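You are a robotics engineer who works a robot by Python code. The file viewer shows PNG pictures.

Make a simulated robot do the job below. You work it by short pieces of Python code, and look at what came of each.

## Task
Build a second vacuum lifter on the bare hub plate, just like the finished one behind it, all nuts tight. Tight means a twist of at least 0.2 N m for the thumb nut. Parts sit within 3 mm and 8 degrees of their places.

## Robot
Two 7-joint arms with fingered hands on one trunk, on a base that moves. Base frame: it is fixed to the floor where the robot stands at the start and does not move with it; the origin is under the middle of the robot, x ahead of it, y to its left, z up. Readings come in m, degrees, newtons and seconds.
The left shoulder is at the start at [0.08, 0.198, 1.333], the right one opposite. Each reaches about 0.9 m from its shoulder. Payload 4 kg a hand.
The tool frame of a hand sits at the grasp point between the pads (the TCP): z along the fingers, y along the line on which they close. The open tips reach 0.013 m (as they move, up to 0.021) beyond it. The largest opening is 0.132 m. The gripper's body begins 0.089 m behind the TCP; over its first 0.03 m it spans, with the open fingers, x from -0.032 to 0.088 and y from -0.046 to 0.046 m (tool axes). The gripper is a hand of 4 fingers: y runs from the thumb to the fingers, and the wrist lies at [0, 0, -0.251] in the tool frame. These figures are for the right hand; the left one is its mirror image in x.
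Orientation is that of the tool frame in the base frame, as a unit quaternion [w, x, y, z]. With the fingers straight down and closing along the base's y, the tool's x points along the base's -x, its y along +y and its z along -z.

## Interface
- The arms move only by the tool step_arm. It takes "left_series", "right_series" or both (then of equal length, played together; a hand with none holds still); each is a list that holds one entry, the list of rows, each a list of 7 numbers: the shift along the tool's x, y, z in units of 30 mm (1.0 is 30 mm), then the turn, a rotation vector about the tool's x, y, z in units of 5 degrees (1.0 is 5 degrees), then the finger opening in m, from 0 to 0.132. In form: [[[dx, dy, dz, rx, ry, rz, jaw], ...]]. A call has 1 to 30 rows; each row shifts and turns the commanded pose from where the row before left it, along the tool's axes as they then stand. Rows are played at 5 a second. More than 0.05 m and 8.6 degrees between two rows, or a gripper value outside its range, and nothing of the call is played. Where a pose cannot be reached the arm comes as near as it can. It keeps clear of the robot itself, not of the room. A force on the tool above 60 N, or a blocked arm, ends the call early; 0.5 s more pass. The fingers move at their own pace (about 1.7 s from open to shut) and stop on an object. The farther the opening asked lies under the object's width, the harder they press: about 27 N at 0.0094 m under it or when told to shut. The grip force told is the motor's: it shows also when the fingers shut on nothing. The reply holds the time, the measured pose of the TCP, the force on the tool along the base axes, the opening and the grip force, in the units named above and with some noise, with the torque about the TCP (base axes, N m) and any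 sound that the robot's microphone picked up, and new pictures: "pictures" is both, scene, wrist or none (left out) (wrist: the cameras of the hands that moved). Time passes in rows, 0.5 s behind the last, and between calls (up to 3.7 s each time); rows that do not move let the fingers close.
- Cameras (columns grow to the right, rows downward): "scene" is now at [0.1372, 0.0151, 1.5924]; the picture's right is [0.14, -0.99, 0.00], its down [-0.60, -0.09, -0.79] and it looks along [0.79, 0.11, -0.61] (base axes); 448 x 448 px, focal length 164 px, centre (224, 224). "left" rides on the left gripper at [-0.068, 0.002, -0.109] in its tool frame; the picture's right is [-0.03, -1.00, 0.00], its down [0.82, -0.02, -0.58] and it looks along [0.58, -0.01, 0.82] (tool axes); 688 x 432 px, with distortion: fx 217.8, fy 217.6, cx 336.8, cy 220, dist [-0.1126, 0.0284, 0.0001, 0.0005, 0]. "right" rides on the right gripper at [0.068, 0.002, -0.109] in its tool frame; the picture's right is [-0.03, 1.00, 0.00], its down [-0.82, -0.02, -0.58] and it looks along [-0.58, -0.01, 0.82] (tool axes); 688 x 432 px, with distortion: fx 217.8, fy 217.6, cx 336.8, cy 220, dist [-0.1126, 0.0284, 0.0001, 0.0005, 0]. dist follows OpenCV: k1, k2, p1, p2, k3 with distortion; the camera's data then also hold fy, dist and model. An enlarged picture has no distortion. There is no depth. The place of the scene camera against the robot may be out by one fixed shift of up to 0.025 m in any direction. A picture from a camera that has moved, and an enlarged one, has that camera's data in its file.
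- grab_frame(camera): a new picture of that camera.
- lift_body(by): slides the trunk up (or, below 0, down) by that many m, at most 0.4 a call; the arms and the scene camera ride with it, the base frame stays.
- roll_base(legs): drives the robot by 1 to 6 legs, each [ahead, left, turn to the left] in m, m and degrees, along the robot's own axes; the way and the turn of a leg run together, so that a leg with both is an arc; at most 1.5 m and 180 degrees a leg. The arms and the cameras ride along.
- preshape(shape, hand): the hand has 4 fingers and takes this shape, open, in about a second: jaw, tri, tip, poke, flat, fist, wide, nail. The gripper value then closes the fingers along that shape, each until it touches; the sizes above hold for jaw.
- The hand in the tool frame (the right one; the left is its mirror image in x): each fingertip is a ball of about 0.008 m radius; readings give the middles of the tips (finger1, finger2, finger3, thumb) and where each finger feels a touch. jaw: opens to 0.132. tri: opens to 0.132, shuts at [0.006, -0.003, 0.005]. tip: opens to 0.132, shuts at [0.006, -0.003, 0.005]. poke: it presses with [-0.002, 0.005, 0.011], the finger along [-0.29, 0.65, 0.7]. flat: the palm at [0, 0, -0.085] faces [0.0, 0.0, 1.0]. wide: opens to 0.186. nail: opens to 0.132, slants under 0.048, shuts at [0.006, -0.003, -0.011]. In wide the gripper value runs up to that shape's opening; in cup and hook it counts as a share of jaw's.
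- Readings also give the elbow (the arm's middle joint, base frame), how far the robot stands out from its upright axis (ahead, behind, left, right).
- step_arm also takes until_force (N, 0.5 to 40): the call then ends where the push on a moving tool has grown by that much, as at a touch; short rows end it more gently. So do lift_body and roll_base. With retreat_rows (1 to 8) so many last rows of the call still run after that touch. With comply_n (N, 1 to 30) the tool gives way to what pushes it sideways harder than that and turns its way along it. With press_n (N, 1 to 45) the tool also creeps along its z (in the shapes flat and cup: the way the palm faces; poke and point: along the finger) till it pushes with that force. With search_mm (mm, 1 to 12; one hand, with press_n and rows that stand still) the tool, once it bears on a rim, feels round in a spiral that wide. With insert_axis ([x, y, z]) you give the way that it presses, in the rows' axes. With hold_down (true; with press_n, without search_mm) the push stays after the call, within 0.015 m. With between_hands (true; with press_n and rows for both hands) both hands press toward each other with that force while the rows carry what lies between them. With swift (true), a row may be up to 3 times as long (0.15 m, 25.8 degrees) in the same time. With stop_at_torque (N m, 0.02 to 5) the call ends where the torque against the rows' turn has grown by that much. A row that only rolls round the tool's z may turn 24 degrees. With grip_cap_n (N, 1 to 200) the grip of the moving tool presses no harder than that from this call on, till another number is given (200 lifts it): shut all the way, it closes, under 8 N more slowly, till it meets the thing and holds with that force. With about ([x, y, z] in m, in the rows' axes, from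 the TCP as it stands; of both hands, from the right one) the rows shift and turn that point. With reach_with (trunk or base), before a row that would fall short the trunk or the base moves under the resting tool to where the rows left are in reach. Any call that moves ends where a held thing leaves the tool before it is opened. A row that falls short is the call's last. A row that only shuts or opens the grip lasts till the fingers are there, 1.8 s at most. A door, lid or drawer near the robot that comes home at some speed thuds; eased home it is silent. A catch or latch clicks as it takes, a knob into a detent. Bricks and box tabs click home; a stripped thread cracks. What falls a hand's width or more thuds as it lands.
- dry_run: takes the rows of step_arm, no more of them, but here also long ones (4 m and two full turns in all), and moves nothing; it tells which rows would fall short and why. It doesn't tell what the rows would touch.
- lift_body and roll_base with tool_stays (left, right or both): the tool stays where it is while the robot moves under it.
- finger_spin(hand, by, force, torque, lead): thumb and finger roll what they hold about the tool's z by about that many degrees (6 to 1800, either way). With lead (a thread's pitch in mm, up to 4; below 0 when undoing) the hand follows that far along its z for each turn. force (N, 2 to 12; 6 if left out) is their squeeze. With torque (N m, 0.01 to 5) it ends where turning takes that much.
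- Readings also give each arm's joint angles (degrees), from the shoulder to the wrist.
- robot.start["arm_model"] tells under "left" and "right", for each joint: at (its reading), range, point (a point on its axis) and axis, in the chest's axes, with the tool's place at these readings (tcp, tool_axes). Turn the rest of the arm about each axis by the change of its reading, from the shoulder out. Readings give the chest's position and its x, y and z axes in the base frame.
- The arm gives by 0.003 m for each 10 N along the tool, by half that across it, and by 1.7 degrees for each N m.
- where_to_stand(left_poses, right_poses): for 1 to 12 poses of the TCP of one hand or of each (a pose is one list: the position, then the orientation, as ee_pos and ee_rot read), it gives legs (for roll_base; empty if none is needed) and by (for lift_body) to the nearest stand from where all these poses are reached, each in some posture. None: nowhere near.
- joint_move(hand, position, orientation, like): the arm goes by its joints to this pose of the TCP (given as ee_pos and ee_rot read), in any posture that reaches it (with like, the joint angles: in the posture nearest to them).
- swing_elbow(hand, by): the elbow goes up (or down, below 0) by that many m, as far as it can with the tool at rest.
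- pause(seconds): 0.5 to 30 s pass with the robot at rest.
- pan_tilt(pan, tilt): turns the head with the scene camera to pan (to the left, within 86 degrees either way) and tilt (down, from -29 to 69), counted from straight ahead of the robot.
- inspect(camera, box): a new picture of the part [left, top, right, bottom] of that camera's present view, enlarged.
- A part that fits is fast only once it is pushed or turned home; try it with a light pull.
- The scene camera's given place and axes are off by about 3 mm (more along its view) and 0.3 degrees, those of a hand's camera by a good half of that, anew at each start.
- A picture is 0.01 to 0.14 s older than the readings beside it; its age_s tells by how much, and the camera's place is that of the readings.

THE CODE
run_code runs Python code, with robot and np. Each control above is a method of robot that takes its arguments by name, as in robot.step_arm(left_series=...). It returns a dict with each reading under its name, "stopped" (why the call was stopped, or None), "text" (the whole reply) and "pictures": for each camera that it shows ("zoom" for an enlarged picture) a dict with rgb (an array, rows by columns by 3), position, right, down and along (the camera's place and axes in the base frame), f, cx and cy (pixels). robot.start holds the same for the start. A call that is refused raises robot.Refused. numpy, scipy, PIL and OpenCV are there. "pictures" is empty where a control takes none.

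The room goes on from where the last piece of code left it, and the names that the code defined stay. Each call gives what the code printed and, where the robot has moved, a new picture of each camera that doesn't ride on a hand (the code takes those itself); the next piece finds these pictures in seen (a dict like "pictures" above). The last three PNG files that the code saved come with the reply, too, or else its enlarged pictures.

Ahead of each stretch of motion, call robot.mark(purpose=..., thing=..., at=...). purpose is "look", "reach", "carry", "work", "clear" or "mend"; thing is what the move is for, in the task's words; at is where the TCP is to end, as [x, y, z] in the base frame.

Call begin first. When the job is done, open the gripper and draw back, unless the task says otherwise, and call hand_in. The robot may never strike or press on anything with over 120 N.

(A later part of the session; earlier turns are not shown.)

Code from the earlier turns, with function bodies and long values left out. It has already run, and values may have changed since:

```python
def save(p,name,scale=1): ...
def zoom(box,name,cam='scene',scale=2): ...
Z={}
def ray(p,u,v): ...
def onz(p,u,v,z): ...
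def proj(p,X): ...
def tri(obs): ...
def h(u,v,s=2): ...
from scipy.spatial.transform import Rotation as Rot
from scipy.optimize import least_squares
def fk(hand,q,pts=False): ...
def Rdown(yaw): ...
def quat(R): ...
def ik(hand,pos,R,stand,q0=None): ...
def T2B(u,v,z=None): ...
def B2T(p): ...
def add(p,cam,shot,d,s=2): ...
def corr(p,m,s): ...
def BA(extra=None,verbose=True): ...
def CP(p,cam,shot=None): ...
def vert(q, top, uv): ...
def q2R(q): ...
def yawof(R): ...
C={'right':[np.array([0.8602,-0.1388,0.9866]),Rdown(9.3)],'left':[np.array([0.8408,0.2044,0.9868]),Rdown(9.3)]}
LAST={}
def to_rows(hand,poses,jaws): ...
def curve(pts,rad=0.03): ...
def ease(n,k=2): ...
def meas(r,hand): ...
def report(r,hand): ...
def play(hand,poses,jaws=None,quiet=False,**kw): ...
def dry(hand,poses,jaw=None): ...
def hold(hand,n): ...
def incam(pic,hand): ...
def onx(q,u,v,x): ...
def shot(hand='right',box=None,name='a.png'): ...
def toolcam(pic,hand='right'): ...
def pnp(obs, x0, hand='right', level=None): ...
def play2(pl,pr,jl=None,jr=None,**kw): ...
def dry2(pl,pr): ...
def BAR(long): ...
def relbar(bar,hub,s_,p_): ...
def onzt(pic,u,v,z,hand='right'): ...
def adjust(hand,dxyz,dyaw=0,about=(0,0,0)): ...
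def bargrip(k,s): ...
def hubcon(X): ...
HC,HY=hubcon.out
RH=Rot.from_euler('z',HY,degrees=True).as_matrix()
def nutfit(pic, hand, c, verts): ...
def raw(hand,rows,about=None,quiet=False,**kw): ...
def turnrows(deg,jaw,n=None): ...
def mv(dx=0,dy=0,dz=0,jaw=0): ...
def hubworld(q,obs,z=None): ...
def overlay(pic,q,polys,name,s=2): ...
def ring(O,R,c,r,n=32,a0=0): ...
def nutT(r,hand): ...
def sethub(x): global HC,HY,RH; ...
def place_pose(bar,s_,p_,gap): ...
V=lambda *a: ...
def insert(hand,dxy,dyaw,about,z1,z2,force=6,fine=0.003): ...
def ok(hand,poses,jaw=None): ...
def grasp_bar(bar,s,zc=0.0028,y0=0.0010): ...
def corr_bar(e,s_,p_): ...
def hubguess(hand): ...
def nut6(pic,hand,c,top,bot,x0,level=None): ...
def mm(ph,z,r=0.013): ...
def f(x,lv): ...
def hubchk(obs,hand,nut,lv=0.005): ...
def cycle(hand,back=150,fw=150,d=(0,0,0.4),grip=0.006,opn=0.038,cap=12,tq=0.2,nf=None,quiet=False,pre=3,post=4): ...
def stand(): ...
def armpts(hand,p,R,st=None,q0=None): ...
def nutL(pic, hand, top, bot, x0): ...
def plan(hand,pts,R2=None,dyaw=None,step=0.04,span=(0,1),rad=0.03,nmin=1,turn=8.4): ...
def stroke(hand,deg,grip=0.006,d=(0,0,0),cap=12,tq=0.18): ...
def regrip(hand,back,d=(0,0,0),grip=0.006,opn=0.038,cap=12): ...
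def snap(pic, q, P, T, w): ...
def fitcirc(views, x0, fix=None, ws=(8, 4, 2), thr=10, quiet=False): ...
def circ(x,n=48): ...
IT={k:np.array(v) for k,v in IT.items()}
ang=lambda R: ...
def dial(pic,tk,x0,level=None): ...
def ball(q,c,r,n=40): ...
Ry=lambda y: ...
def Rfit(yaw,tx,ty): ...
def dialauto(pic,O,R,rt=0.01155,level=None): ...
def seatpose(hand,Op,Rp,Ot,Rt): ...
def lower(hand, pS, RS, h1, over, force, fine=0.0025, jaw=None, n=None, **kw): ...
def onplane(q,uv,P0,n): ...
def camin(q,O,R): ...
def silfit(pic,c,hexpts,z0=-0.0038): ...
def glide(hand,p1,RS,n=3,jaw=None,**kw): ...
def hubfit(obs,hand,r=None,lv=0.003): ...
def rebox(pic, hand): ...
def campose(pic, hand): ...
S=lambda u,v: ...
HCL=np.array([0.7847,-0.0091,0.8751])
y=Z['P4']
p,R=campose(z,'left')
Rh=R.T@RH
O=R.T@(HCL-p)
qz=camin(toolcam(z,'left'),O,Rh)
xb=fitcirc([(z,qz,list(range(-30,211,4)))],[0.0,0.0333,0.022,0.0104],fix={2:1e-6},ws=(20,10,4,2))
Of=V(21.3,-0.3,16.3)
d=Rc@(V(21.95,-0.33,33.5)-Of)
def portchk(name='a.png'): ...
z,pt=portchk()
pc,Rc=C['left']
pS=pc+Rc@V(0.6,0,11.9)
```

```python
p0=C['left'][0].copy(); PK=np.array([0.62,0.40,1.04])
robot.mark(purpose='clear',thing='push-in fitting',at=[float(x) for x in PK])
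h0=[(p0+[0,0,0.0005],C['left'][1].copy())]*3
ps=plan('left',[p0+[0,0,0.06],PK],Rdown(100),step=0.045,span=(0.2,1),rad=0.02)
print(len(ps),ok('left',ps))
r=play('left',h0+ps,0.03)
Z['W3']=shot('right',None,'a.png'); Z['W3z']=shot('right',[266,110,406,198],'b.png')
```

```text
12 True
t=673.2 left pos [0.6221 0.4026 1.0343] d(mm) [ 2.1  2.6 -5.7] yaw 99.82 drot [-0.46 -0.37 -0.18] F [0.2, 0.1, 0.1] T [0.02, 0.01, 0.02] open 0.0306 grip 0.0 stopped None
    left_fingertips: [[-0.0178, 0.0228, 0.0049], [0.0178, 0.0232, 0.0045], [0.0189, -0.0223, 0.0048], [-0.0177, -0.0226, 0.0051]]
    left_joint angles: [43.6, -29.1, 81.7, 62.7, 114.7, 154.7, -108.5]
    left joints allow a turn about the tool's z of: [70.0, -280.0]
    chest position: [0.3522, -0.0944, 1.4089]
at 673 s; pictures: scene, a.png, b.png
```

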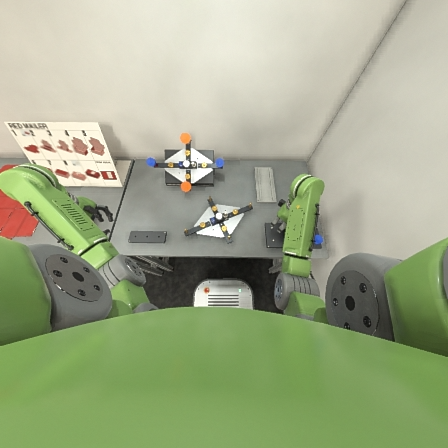

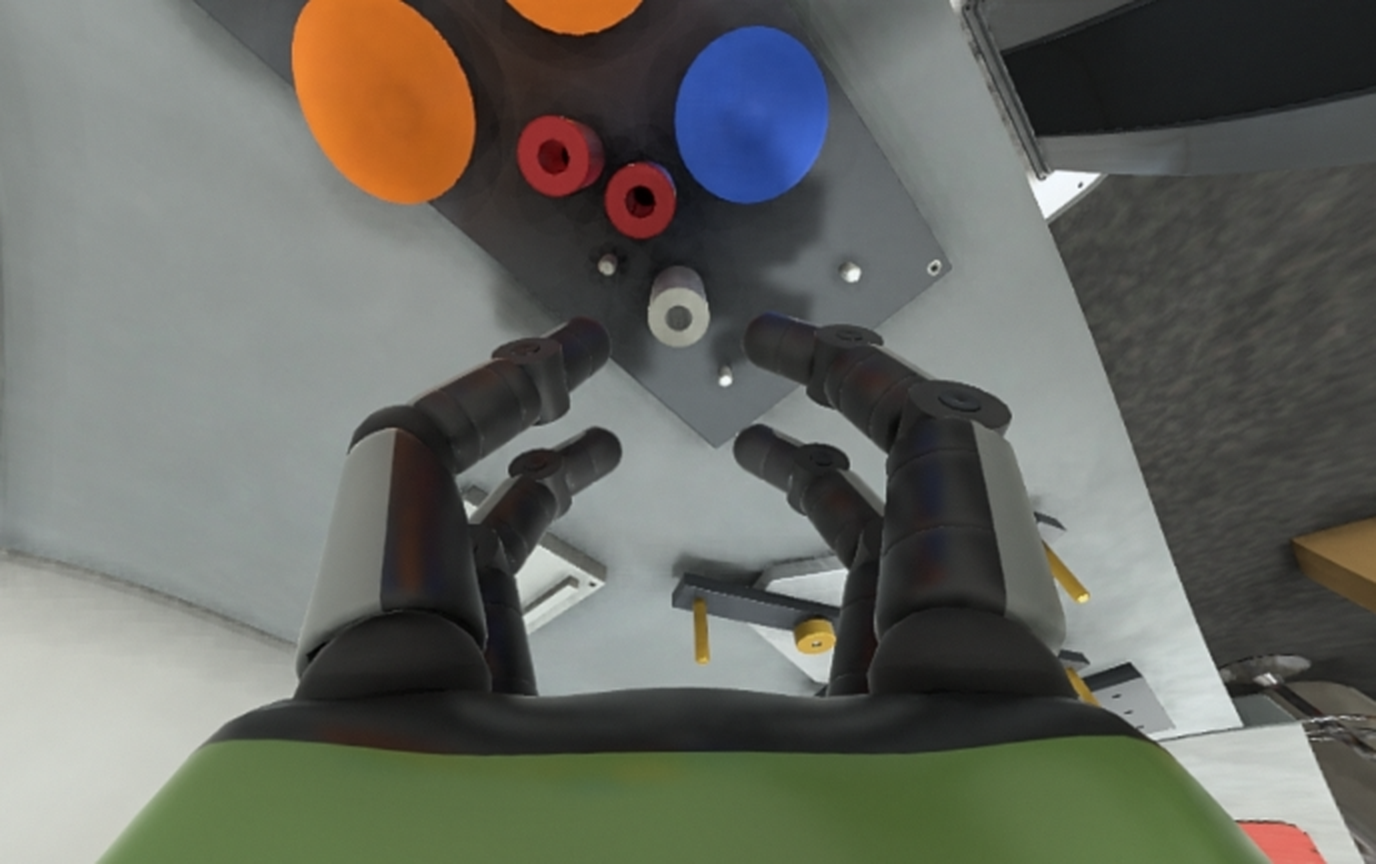

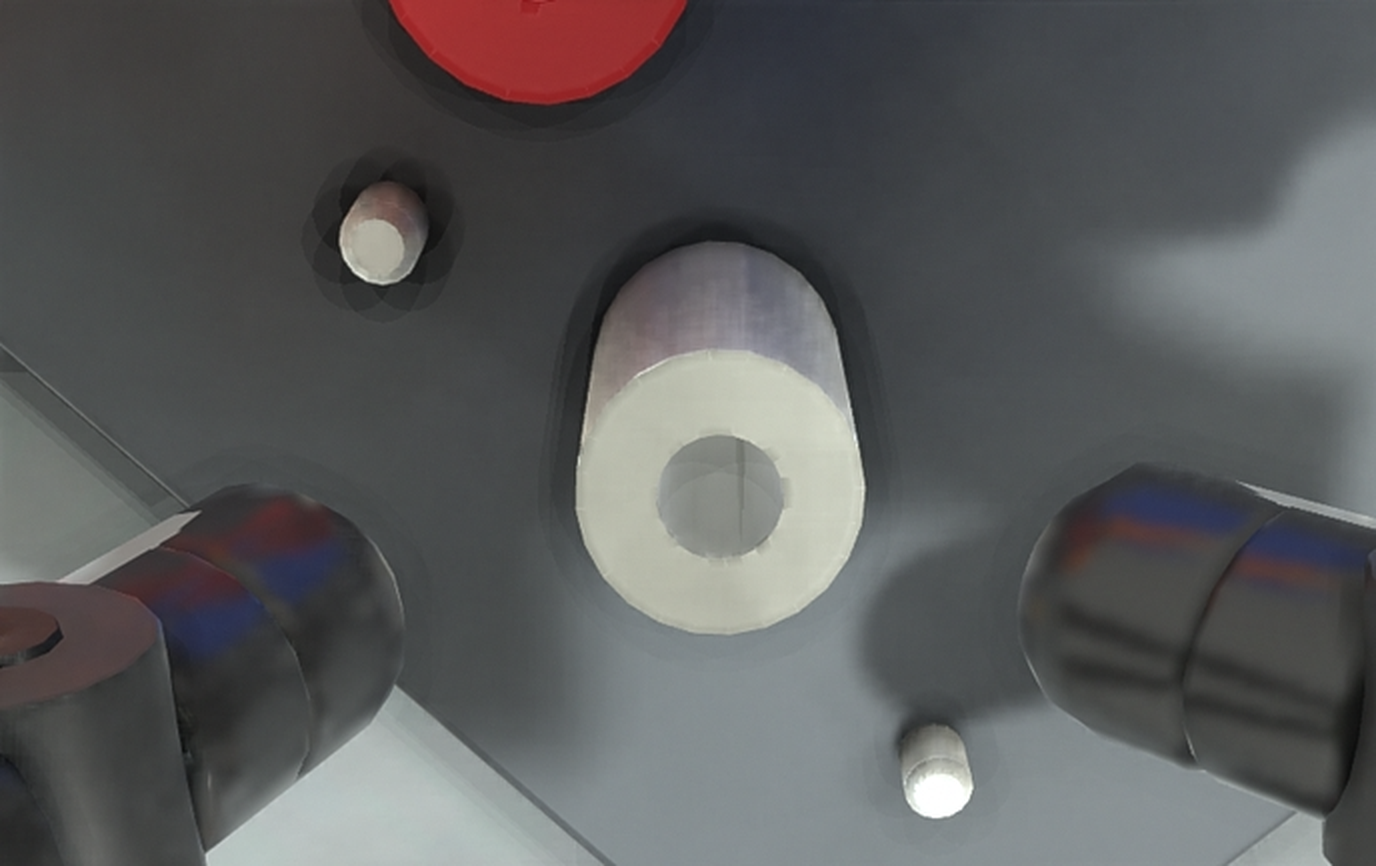

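```python
def lev(pic,hand='right'):
    # the camera in a level frame whose origin is the TCP and whose axes are the base's
    p,R=campose(pic,hand); c=toolcam(pic,hand); q=dict(c); q['position']=R@c['position']
    for k in ('right','down','along'): q[k]=R@c[k]
    return q,p,R
def topfit(pic,c,r0,ang=None,name=None,free=False,ws=(16,8,4,2),thr=6,hand='right'):
    # c: world guess of a level circle's centre; gives its centre in the world, in the tool frame, and its radius
    q,p,R=lev(pic,hand); x=fitcirc([(pic,q,ang)],np.r_[np.array(c)-p,r0],fix={3:1e-6} if free else {2:1e-6},ws=ws,thr=thr,quiet=True)
    print('world',(x[:3]+p).round(4),'tool',(R.T@x[:3]*1000).round(2),'r',round(x[3]*1000,2))
    if name: overlay(pic,q,[(circ(x),(0,255,0))],name)
    return x[:3]+p,R.T@x[:3],x[3]
z=Z['W3z']; q,p,R=lev(z)
c0=onz(q,*h(721,494),0.9044-p[2])+p
w,t,r_=topfit(z,c0,0.010,ws=(6,3,2),thr=4); w2,t2,r2=topfit(z,c0,0.0043,ws=(6,3,2),thr=4)
overlay(z,q,[(circ(np.r_[w-p,r_]),(0,255,0)),(circ(np.r_[w-p-[0,0,0.03],r_]),(0,255,0)),(circ(np.r_[w2-p,r2]),(255,0,0))],'a.png')
a_=onzt(z,404,630,0.0047); b_=onzt(z,1019,610,0.0047); print('near pinch',(a_+b_)/2*1000,p,C['right'][0]); print(IT)
```

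```text
world [ 0.777  -0.3022  0.9044] tool [17.26  1.99 29.84] r 10.03
world [ 0.777  -0.3021  0.9044] tool [17.21  2.01 29.84] r 4.37
near pinch [18.7863  1.2734  4.7   ] [ 0.7886 -0.2891  0.9342] [ 0.7876 -0.2882  0.9344]
{'w1': array([ 0.7773, -0.3029,  0.9044,  0.01  ]), 'r1': array([ 0.7654, -0.3378,  0.9044,  0.01  ]), 'r2': array([ 0.7773, -0.3616,  0.9044,  0.01  ]), 'w2': array([ 0.809 , -0.4542,  0.9044,  0.01  ]), 'b1': array([ 0.7296, -0.3363,  0.9075,  0.02  ]), 'o2': array([ 0.7387, -0.3999,  0.897 ,  0.025 ]), 'b2': array([ 0.7478, -0.4634,  0.9075,  0.02  ]), 'o1': array([ 0.8075, -0.4018,  0.897 ,  0.025 ])}
at 673 s; pictures: a.png
```

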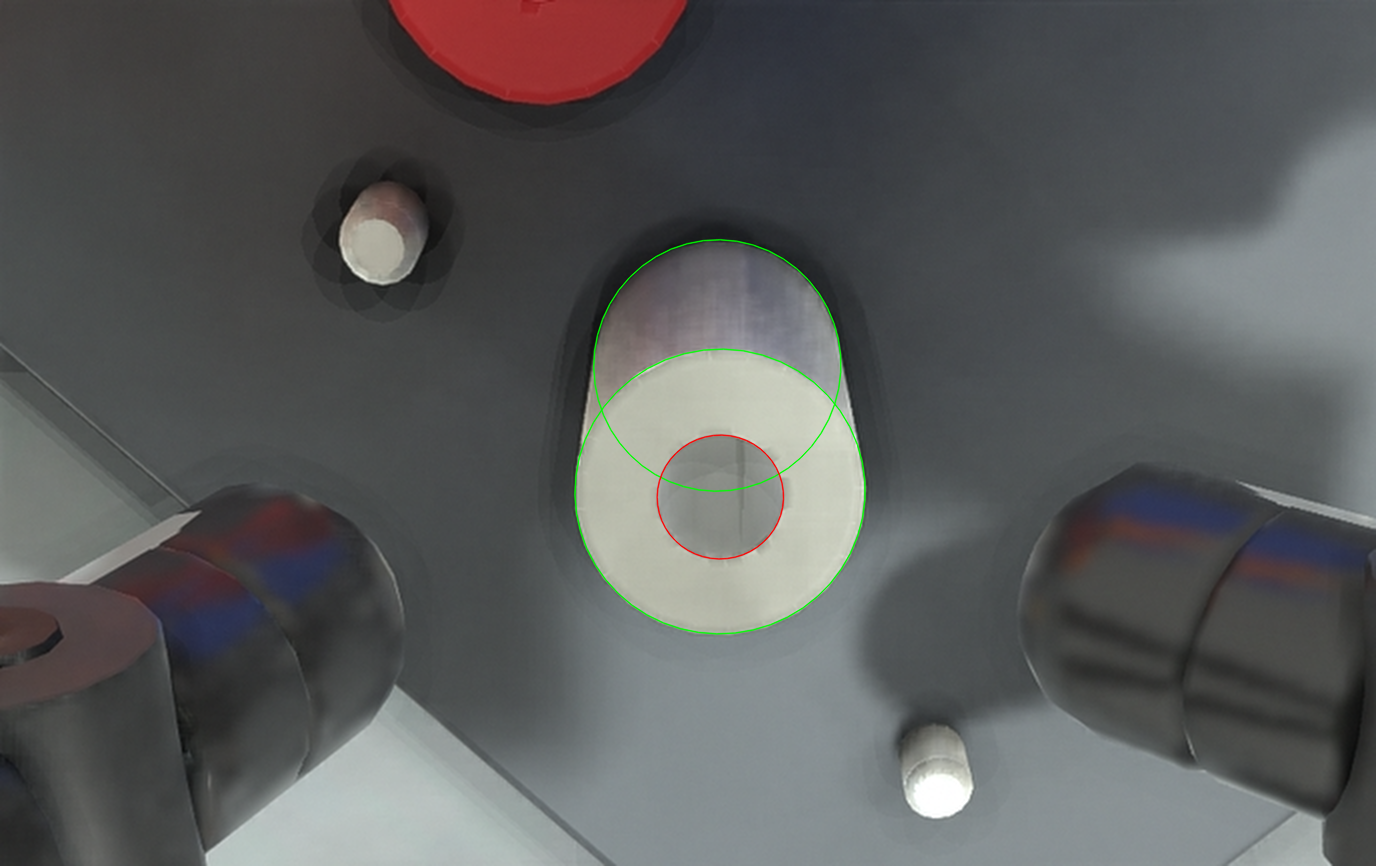

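```python
pc,Rc=C['right']; pg=pc+Rc@(t-V(17.9,1.25,-2.2))
robot.mark(purpose='reach',thing='white spacer',at=[float(x) for x in pg])
ps=plan('right',[pg],step=0.012,nmin=4)
r=play('right',ps+[ps[-1]],[0.036,0.034,0.032,0.030,0.030,0.030][:len(ps)+1])
def gripchk(c,r0,box=[276,125,396,201],name='a.png',hgt=0.03,ang=None):
    z=shot('right',box,name); w,t,r_=topfit(z,c,r0,ang=ang,ws=(20,10,4,2)); q,p,R=lev(z)
    overlay(z,q,[(circ(np.r_[w-p,r_]),(0,255,0)),(circ(np.r_[w-p-[0,0,hgt],r_]),(0,255,255))],name); return z,w,t
z,w,t=gripchk(w,0.010)
```

```text
t=674.7 right pos [ 0.7876 -0.2889  0.9007] d(mm) [ 0.2 -1.7 -1.7] yaw 54.92 drot [ 0.1   0.05 -0.08] F [0.3, 0.2, -0.2] T [-0.01, -0.01, -0.01] open 0.0302 grip 0.1 stopped None
    right_fingertips: [[0.0175, 0.0224, 0.0053], [-0.018, 0.0232, 0.0053], [-0.018, -0.0226, 0.005], [0.0188, -0.0214, 0.0052]]
    right_joint angles: [11.3, -21.6, 39.3, 88.9, 129.3, 135.4, -17.6]
    right joints allow a turn about the tool's z of: [200.0, -160.0]
    chest position: [0.3509, -0.0935, 1.4049]
world [ 0.7778 -0.3032  0.9044] tool [18.09  0.09 -2.47] r 10.04
at 675 s; pictures: scene, a.png
```

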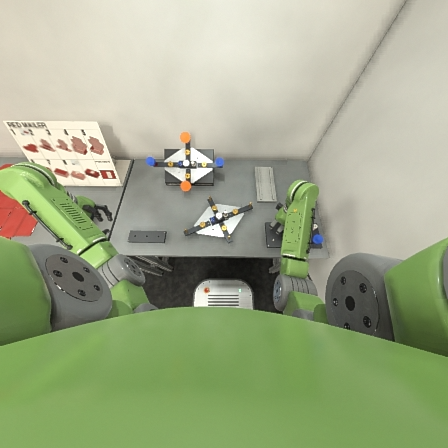

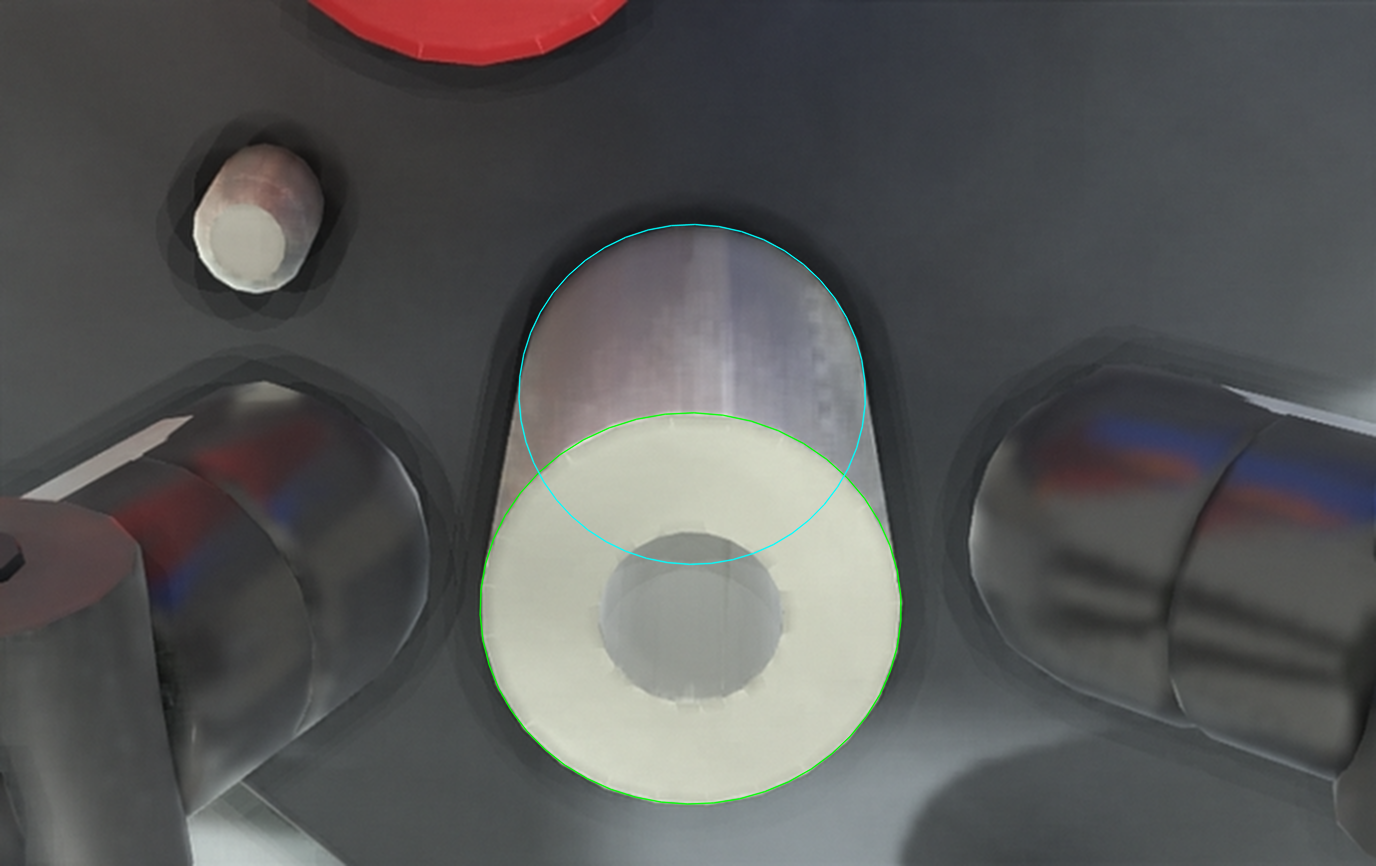

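```python
r=play('right',hold('right',5),0.0,grip_cap_n=10)
z,w,t=gripchk(w,0.010); Z['W4']=z
```

```text
t=676.5 right pos [ 0.7876 -0.2888  0.9006] d(mm) [ 0.2 -1.6 -1.8] yaw 54.92 drot [ 0.1   0.05 -0.08] F [0.7, -0.1, -0.7] T [0.02, -0.03, 0.01] open 0.0115 grip 9.8 stopped None
    right_mean force: [0.12, -0.17, 0.05]
    right_fingertips: [[0.0183, 0.0154, 0.0034], [-0.018, 0.0033, 0.0041], [-0.0176, -0.0057, 0.0039], [0.0192, -0.0157, 0.0042]]
    right_touch: [[0.0189, 0.0098, 0.004], -, -, [0.0177, -0.0093, 0.0047]]
    right_joint angles: [11.3, -21.6, 39.3, 88.9, 129.3, 135.4, -17.6]
    right joints allow a turn about the tool's z of: [200.0, -160.0]
    chest position: [0.3509, -0.0935, 1.4049]
world [ 0.7776 -0.302   0.9044] tool [17.34  0.91 -2.46] r 10.23
at 677 s; pictures: scene, a.png
```

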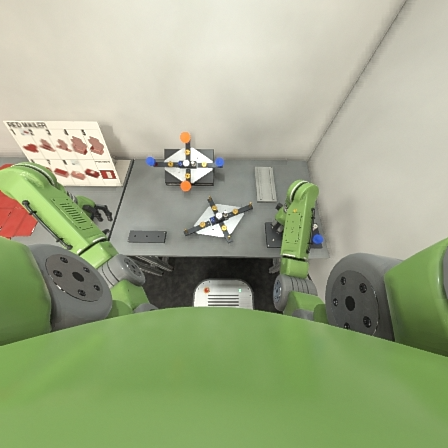

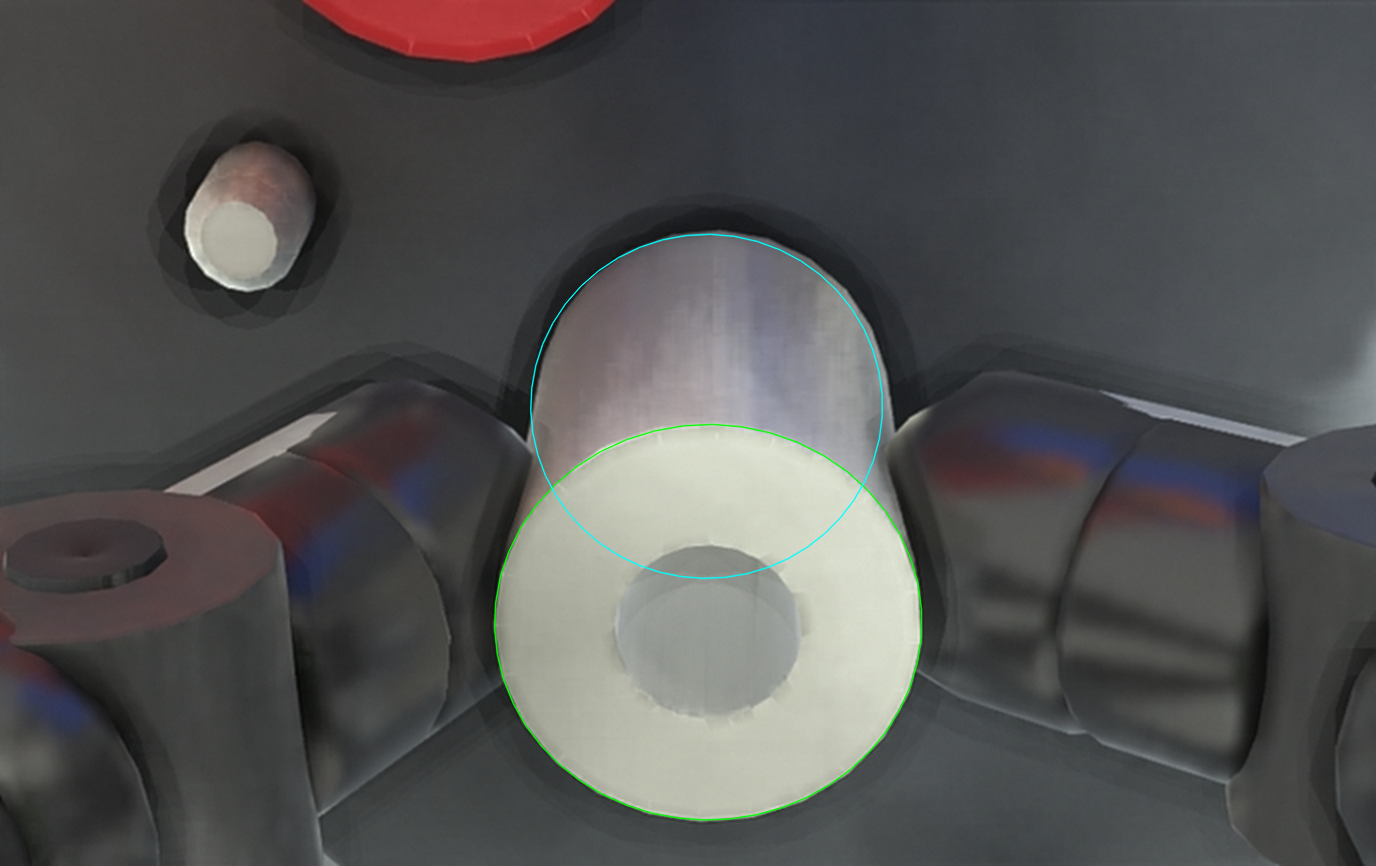

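```python
PINS={k:HC+RH@V(*v,48) for k,v in dict(B=(113,0),F=(-113,0),L=(0,165),R=(0,-165)).items()}; print(PINS)
p0,R0=C['right']; p0=p0.copy(); Rp=Rdown(55)
pS=PINS['B']-[0,0,0.038]-Rp@V(17.8,1,26); ph=pS+[0,0,0.038+0.028]
robot.mark(purpose='carry',thing='white spacer onto the pin of the back short arm',at=[float(x) for x in pS])
ps=plan('right',[p0+[0,0,0.05],np.r_[p0[:2]+(ph-p0)[:2]*0.25,ph[2]],ph],Rp,step=0.04,rad=0.02)
print(len(ps),ok('right',ps),[(q_[0]*1000).round() for q_ in ps])
r=play('right',ps+[ps[-1]])
Z['W5']=shot('right',None,'a.png'); z=Z['W5z']=shot('right',[266,100,406,200],'b.png')
```

```text
{'B': array([0.8797, 0.0543, 0.9235]), 'F': array([ 0.6909, -0.0699,  0.9235]), 'L': array([0.6946, 0.13  , 0.9235]), 'R': array([ 0.876 , -0.1456,  0.9235])}
13 True [array([ 787., -287.,  915.]), array([ 788., -286.,  940.]), array([ 796., -258.,  961.]), array([ 806., -223.,  971.]), array([ 816., -187.,  977.]), array([ 827., -151.,  978.]), array([ 838., -114.,  978.]), array([848., -78., 978.]), array([859., -41., 978.]), array([870.,  -5., 978.]), array([880.,  32., 978.]), array([887.,  56., 978.]), array([891.,  68., 978.])]
t=679.8 right pos [0.8893 0.0699 0.9775] d(mm) [-1.4  1.6 -0. ] yaw 54.92 drot [-0.05  0.1  -0.08] F [-1.0, 0.4, 0.5] T [-0.02, 0.01, 0.02] open 0.0107 grip 9.9 stopped None
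    right_fingertips: [[0.0183, 0.0154, 0.0034], [-0.018, 0.0033, 0.0041], [-0.0178, -0.0065, 0.0039], [0.0192, -0.0144, 0.0051]]
    right_touch: [[0.0181, 0.0097, 0.0037], -, -, [0.0181, -0.0089, 0.0051]]
    right_joint angles: [-29.6, 33.4, 16.6, 54.7, 131.5, 132.2, 25.5]
    right joints allow a turn about the tool's z of: [150.0, -210.0]
    chest position: [0.3535, -0.0942, 1.4072]
at 680 s; pictures: scene, a.png, b.png
```

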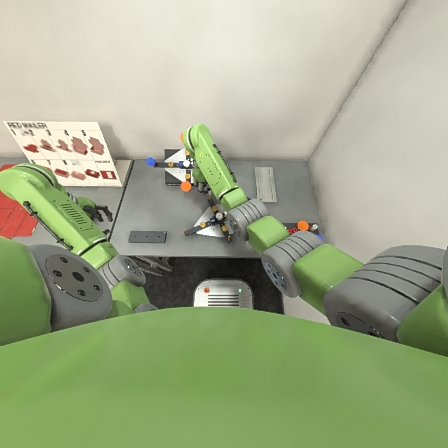

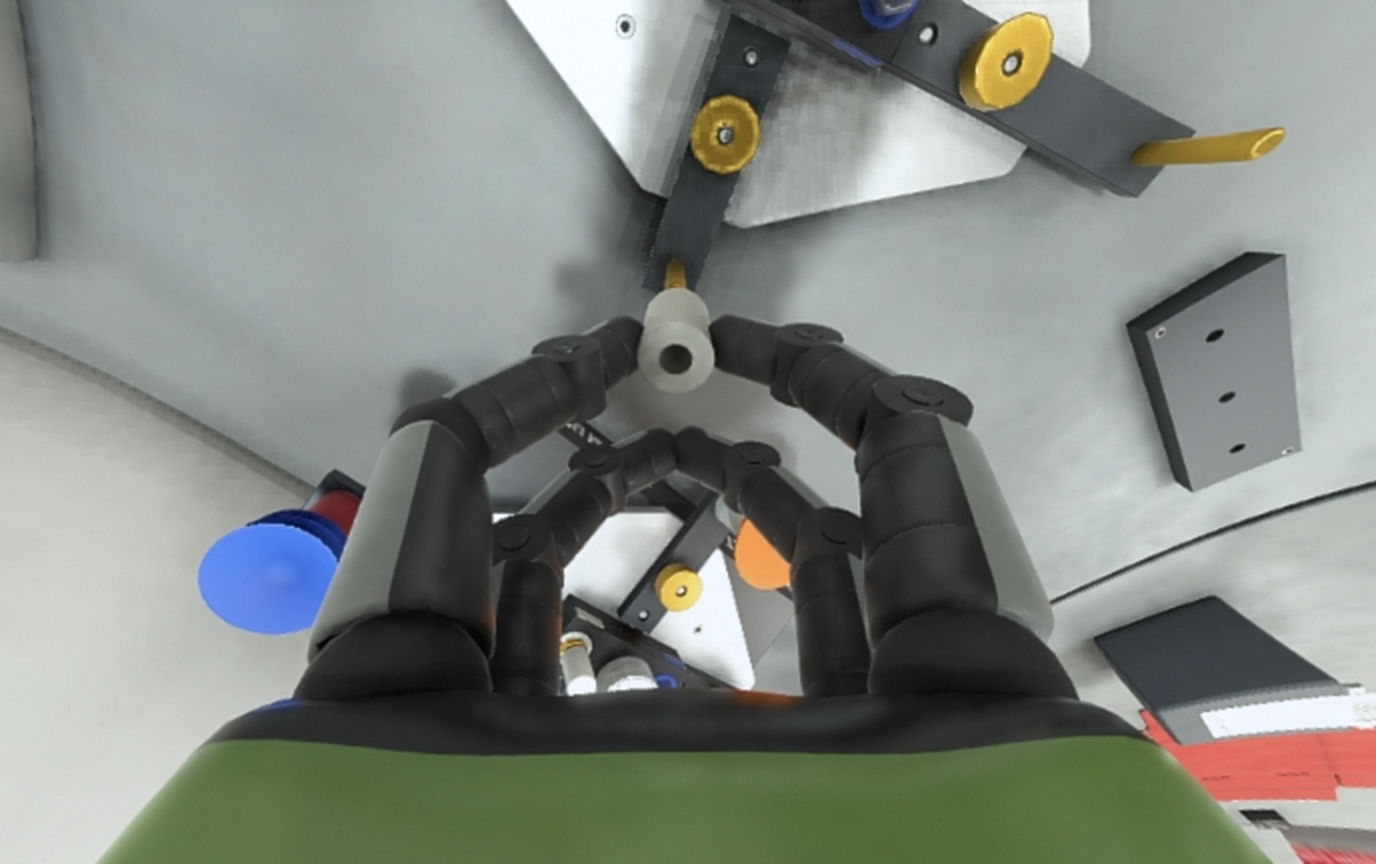

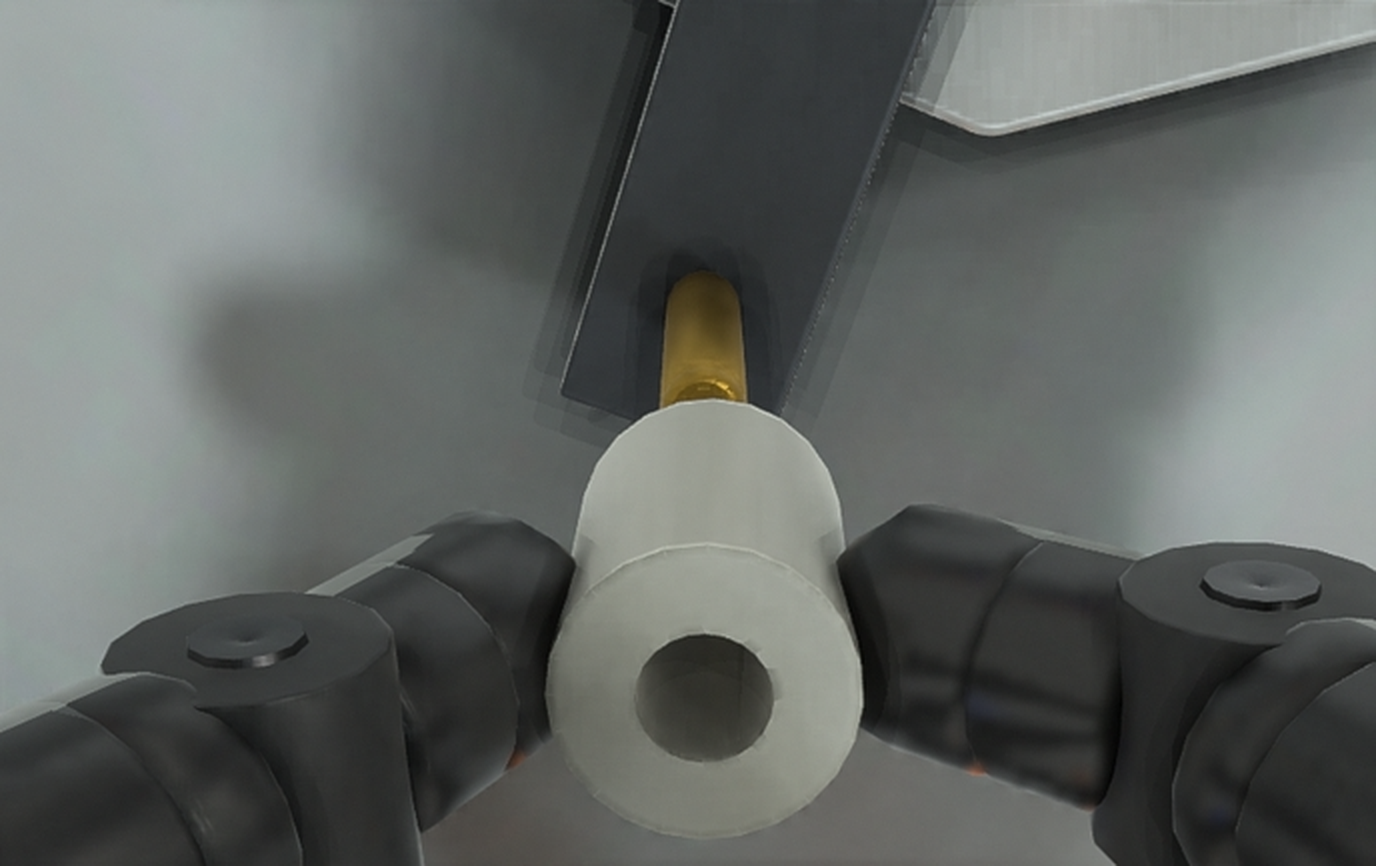

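```python
def heldfit(pic,top,rt=0.01004,rb=0.01004,hgt=0.03,hand='right',tang=None,bang=range(-64,65,4)):
    # in the tool frame: centre of the top (depth from its size) and of the bottom (from its near arc)
    q=toolcam(pic,hand)
    a=fitcirc([(pic,q,tang)],np.r_[top,rt],fix={3:1e-7},ws=(14,6,3,2),thr=4,quiet=True)
    b=fitcirc([(pic,q,list(bang))],np.r_[a[:2],a[2]+hgt,rb],fix={2:1e-7,3:1e-7},ws=(10,5,2),thr=4,quiet=True)
    ax=b[:3]-a[:3]; print('top',(a[:3]*1000).round(2),'bottom',(b[:3]*1000).round(2),'lean deg',np.degrees(ax[:2]/ax[2]).round(2)); return a,b
def pinfit(pic,guess,zb=0.8855,r0=0.004,up=0.022,hand='right',ws=(20,10,4,2),thr=6):
    # an upright pin on a bar: near arc of its foot and both flanks; gives the foot in the level frame
    q,p,R=lev(pic,hand); x=np.array(guess[:2])-p[:2]; z0=zb-p[2]
    def model(x):
        c=np.r_[x,z0]; d=q['position'][:2]-x; a0=np.arctan2(d[1],d[0]); sp=np.arccos(min(1,r0/np.linalg.norm(d)))
        an=a0+np.linspace(-1.1,1.1,23); P=[c+r0*np.stack([np.cos(an),np.sin(an),0*an],1)]; T=[np.stack([-np.sin(an),np.cos(an),0*an],1)]
        for s_ in(-1,1):
            zz=np.linspace(0.002,up,14); P.append(c+r0*np.array([np.cos(a0+s_*sp),np.sin(a0+s_*sp),0])+np.outer(zz,[0,0,1])); T.append(np.tile([0,0,1.],(14,1)))
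        return np.vstack(P),np.vstack(T)
    for w in ws:
        P,T=model(x); e=snap(pic,q,P,T,w)
        s=least_squares(lambda x:((proj(q,model(x)[0])-e[0])*e[1]).sum(1)[e[2]>thr],x,x_scale=0.001,loss='cauchy',f_scale=max(0.5,w/4)); x=s.x
    foot=np.r_[x,z0]; print('pin foot world',(foot+p).round(4),'tool',(R.T@foot*1000).round(2),'median px',np.median(np.abs(s.fun)).round(2),len(s.fun))
    return foot,q,p,R
def show(pic,a,b,foot,R,name='a.png',hand='right'):
    q=toolcam(pic,hand); L=[(circ(a),(0,255,0)),(circ(b),(0,255,255))]
    if foot is not None: L+=[((circ(np.r_[foot+[0,0,dz],0.004]))@R,(255,0,0)) for dz in(0,0.038)]
    overlay(pic,q,L,name)
a,b=heldfit(z,V(17.8,1,-4.4)); foot,q,p,R=pinfit(z,PINS['B']); show(z,a,b,foot,R)
print('pin top in tool',R.T@(foot+[0,0,0.038])*1000)
```

```text
top [18.    0.98 -3.84] bottom [18.15  1.52 26.16] lean deg [0.29 1.04]
pin foot world [0.8786 0.0535 0.8855] tool [18.68  1.15 92.51] median px 0.02 51
pin top in tool [18.7479  1.1036 54.5098]
at 680 s; pictures: a.png
```

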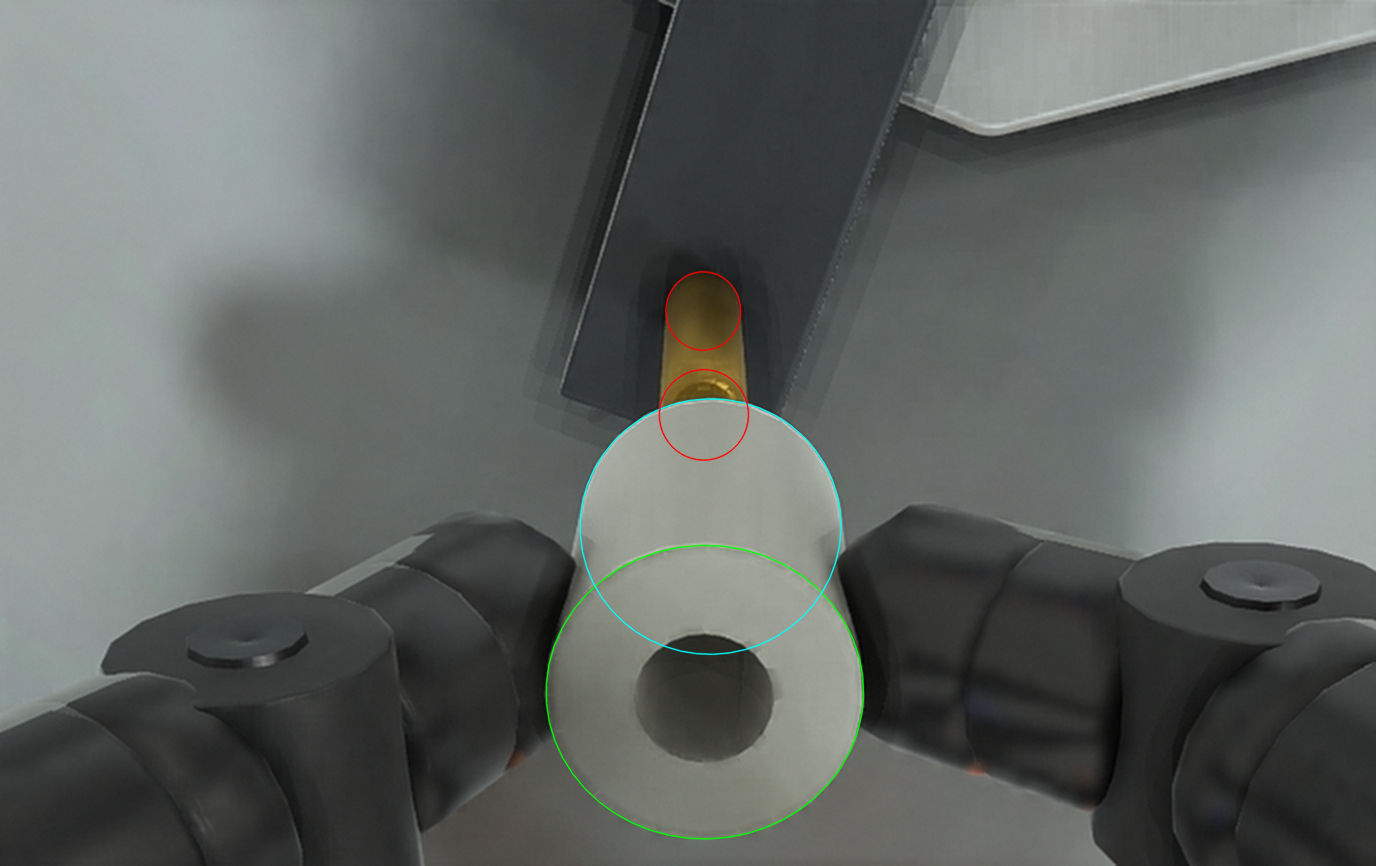

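```python
def seat(a,b,foot,R,lift=0.0,level=True,hand='right'):
    # commanded pose at which the part's bottom sits on the pin's foot (+lift), its axis upright
    pc,Rc=C[hand]; dn=R.T@np.array([0,0,-1.]); ax=b[:3]-a[:3]; ax/=np.linalg.norm(ax)
    dR=Rot.from_rotvec(np.cross(ax,dn)).as_matrix() if level else np.eye(3)
    return pc+R@(R.T@(foot+[0,0,lift])-dR@b[:3]),Rc@dR
pS,RS=seat(a,b,foot,R); print(pS)
ps=plan('right',[pS+[0,0,0.041]],RS,step=0.012,nmin=3)
r=play('right',ps+[ps[-1]])
BOX=[276,115,396,201]
z=shot('right',BOX,'a.png'); a,b=heldfit(z,a[:3]); foot,q,p,R=pinfit(z,foot+p,up=0.008); show(z,a,b,foot,R)
print('pin top in tool',R.T@(foot+[0,0,0.038])*1000)
```

```text
[0.8902 0.0677 0.9113]
t=681.1 right pos [0.891  0.0678 0.9529] d(mm) [0.8 0.1 0.6] yaw 54.92 drot [ 0.05  0.15 -0.07] F [0.5, 0.0, 0.2] T [-0.01, 0.01, 0.01] open 0.0106 grip 9.7 stopped None
    right_fingertips: [[0.0183, 0.0154, 0.0034], [-0.018, 0.0033, 0.0041], [-0.0178, -0.0065, 0.0039], [0.0192, -0.0144, 0.0051]]
    right_touch: [[0.0187, 0.0099, 0.0039], -, -, [0.0176, -0.009, 0.0056]]
    right_joint angles: [-29.7, 33.1, 13.6, 55.0, 134.9, 126.0, 29.5]
    right joints allow a turn about the tool's z of: [140.0, -210.0]
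    chest position: [0.3537, -0.094, 1.4072]
top [18.03  0.97 -3.88] bottom [18.15  1.5  26.12] lean deg [0.22 1.01]
pin foot world [0.8796 0.0544 0.8855] tool [17.95  3.85 67.62] median px 0.24 50
pin top in tool [17.7079  3.3273 29.6206]
at 681 s; pictures: scene, a.png
```

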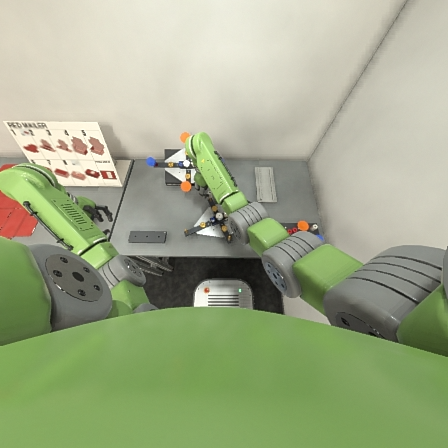

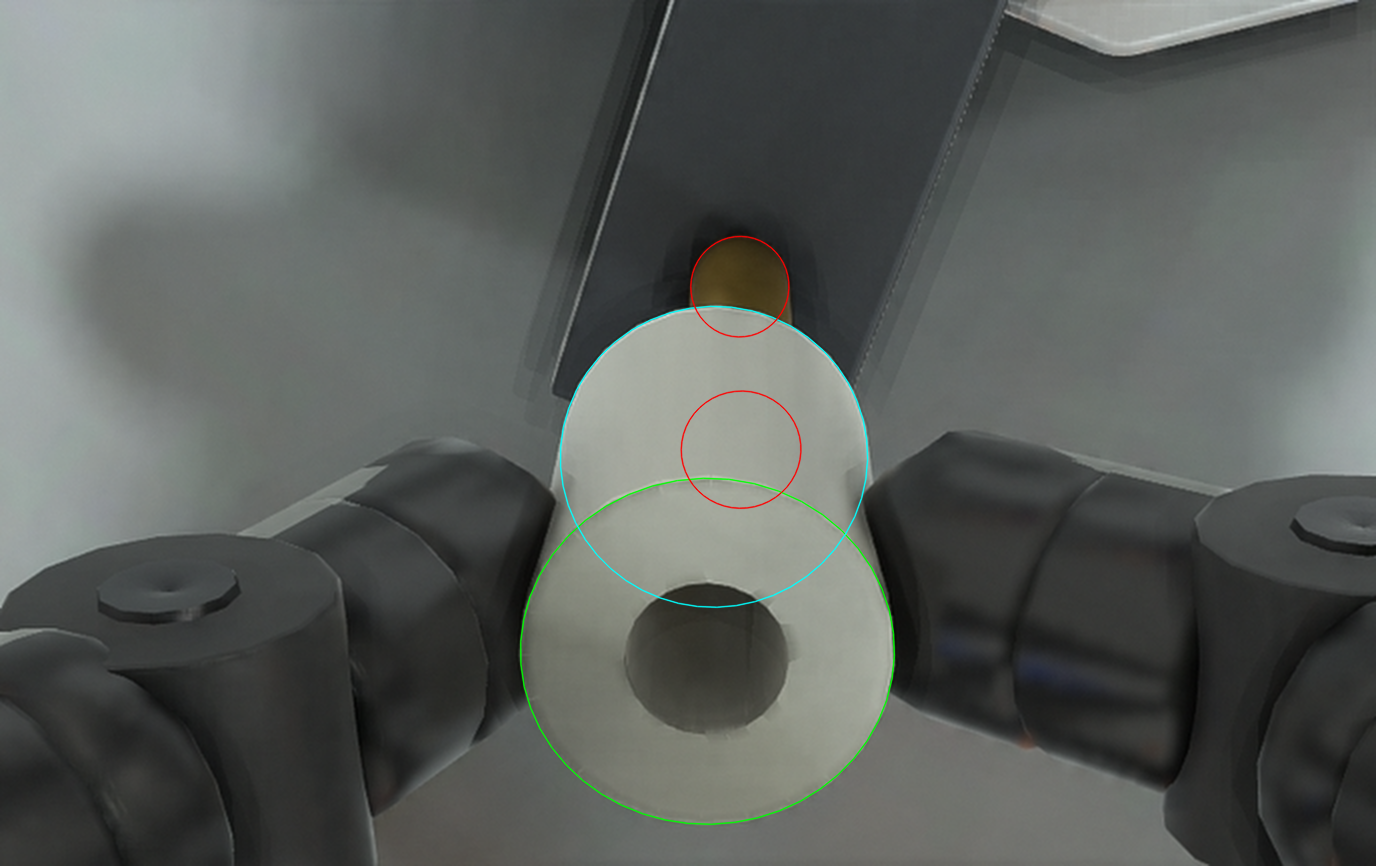

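```python
pS,RS=seat(a,b,foot,R,level=False); print((pS-C['right'][0])*1000)
def slide(pS,RS,h1,force=4,over=0.003,hand='right'):
    p,R=C[hand]; p1=pS+[0,0,h1]; ps=[(p+(p1-p)*0.6,RS),(p1,RS)]
    zs=[h1-0.002,h1-0.004]; 
    while zs[-1]>0.006: zs.append(max(zs[-1]-0.005,0.003))
    while zs[-1]>-over: zs.append(zs[-1]-0.0025)
    ps+=[(pS+[0,0,z_],RS) for z_ in zs]; z0=LAST['r'][hand+'_ee_pos'][2]
    r=play(hand,ps+[ps[-1]],until_force=force); dz=z0-r[hand+'_ee_pos'][2]
    print('went down',round(dz*1000,1),'of',round((p[2]-pS[2])*1000,1))
    if r['stopped']: C[hand]=[np.r_[pS[:2],r[hand+'_ee_pos'][2]],RS]
    return r
r=slide(pS,RS,0.0405)
z=shot('right',BOX,'a.png')
```

```text
[ -1.1866   1.3982 -41.5237]
t=684.7 right pos [0.889  0.069  0.9093] d(mm) [-0.1 -0.   3. ] yaw 54.92 drot [-0.05 -0.16 -0.07] F [-0.1, -0.6, 0.5] T [-0.02, 0.04, 0.0] open 0.0106 grip 9.4 stopped stopped in row 15 (right hand): the force on the tool changed by as much as was asked; the commanded pose now lies on the row's line, as far along as the tool got
    right_fingertips: [[0.0183, 0.0154, 0.0034], [-0.018, 0.0033, 0.0041], [-0.0178, -0.0065, 0.0039], [0.0192, -0.0144, 0.0051]]
    right_touch: [[0.0186, 0.0099, 0.0038], -, -, [0.0175, -0.0093, 0.005]]
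    right_joint angles: [-30.0, 35.3, 7.8, 51.6, 140.9, 115.0, 36.1]
    right joints allow a turn about the tool's z of: [130.0, -210.0]
    chest position: [0.3534, -0.094, 1.4072]
    stopped in row 15 (right hand): the force on the tool changed by as much as was asked; the commanded pose now lies on the row's line, as far along as the tool got
went down 43.6 of 41.5
at 685 s; pictures: scene, a.png
```

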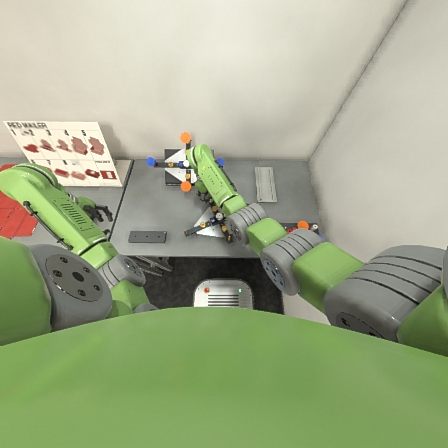

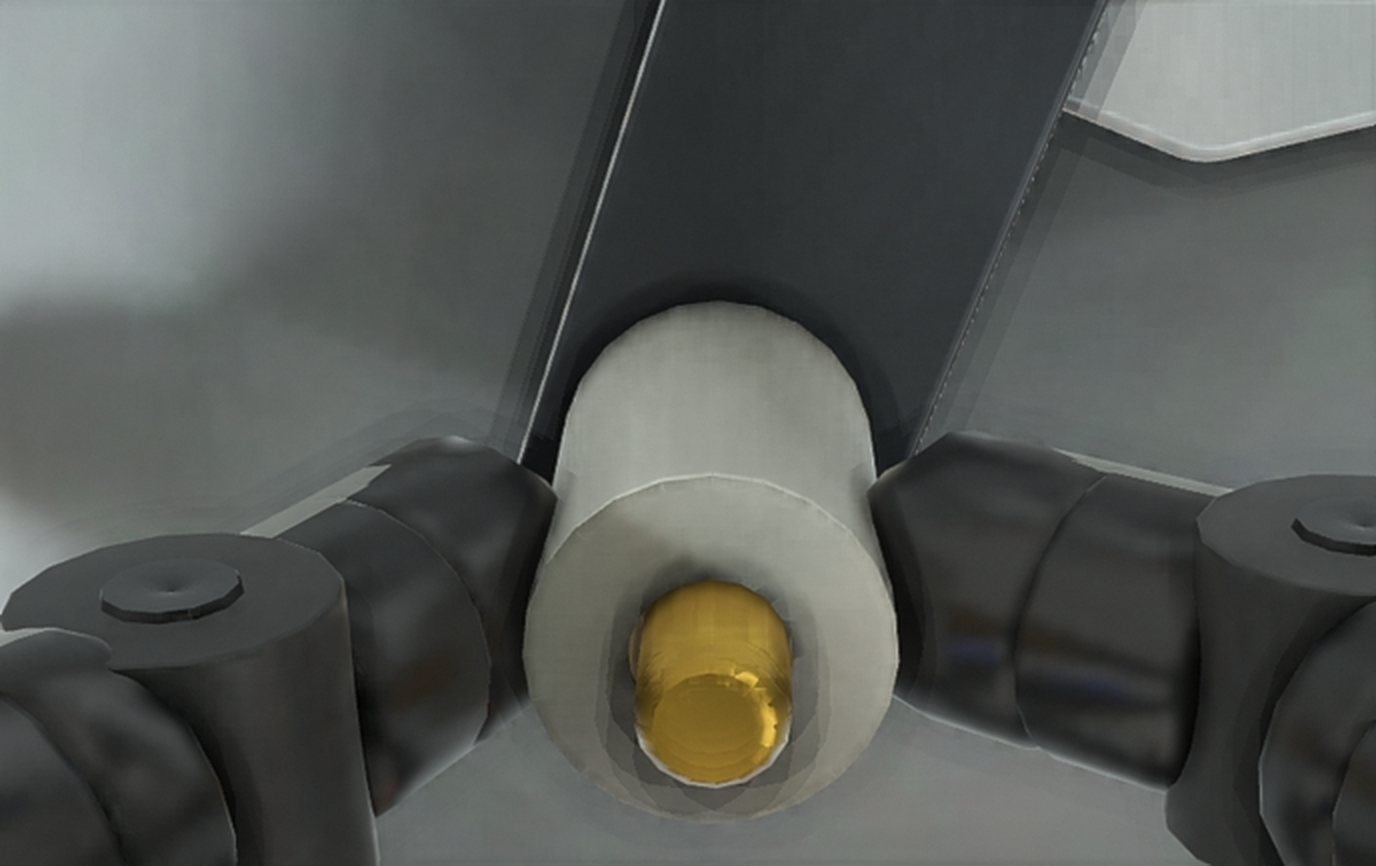

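```python
Z['L0']=shot('left',None,'a.png'); Z['R0']=shot('right',None,'b.png'); Z['S0']=zoom([255,205,335,265],'c.png')
```

```text
at 685 s; pictures: a.png, b.png, c.png
```

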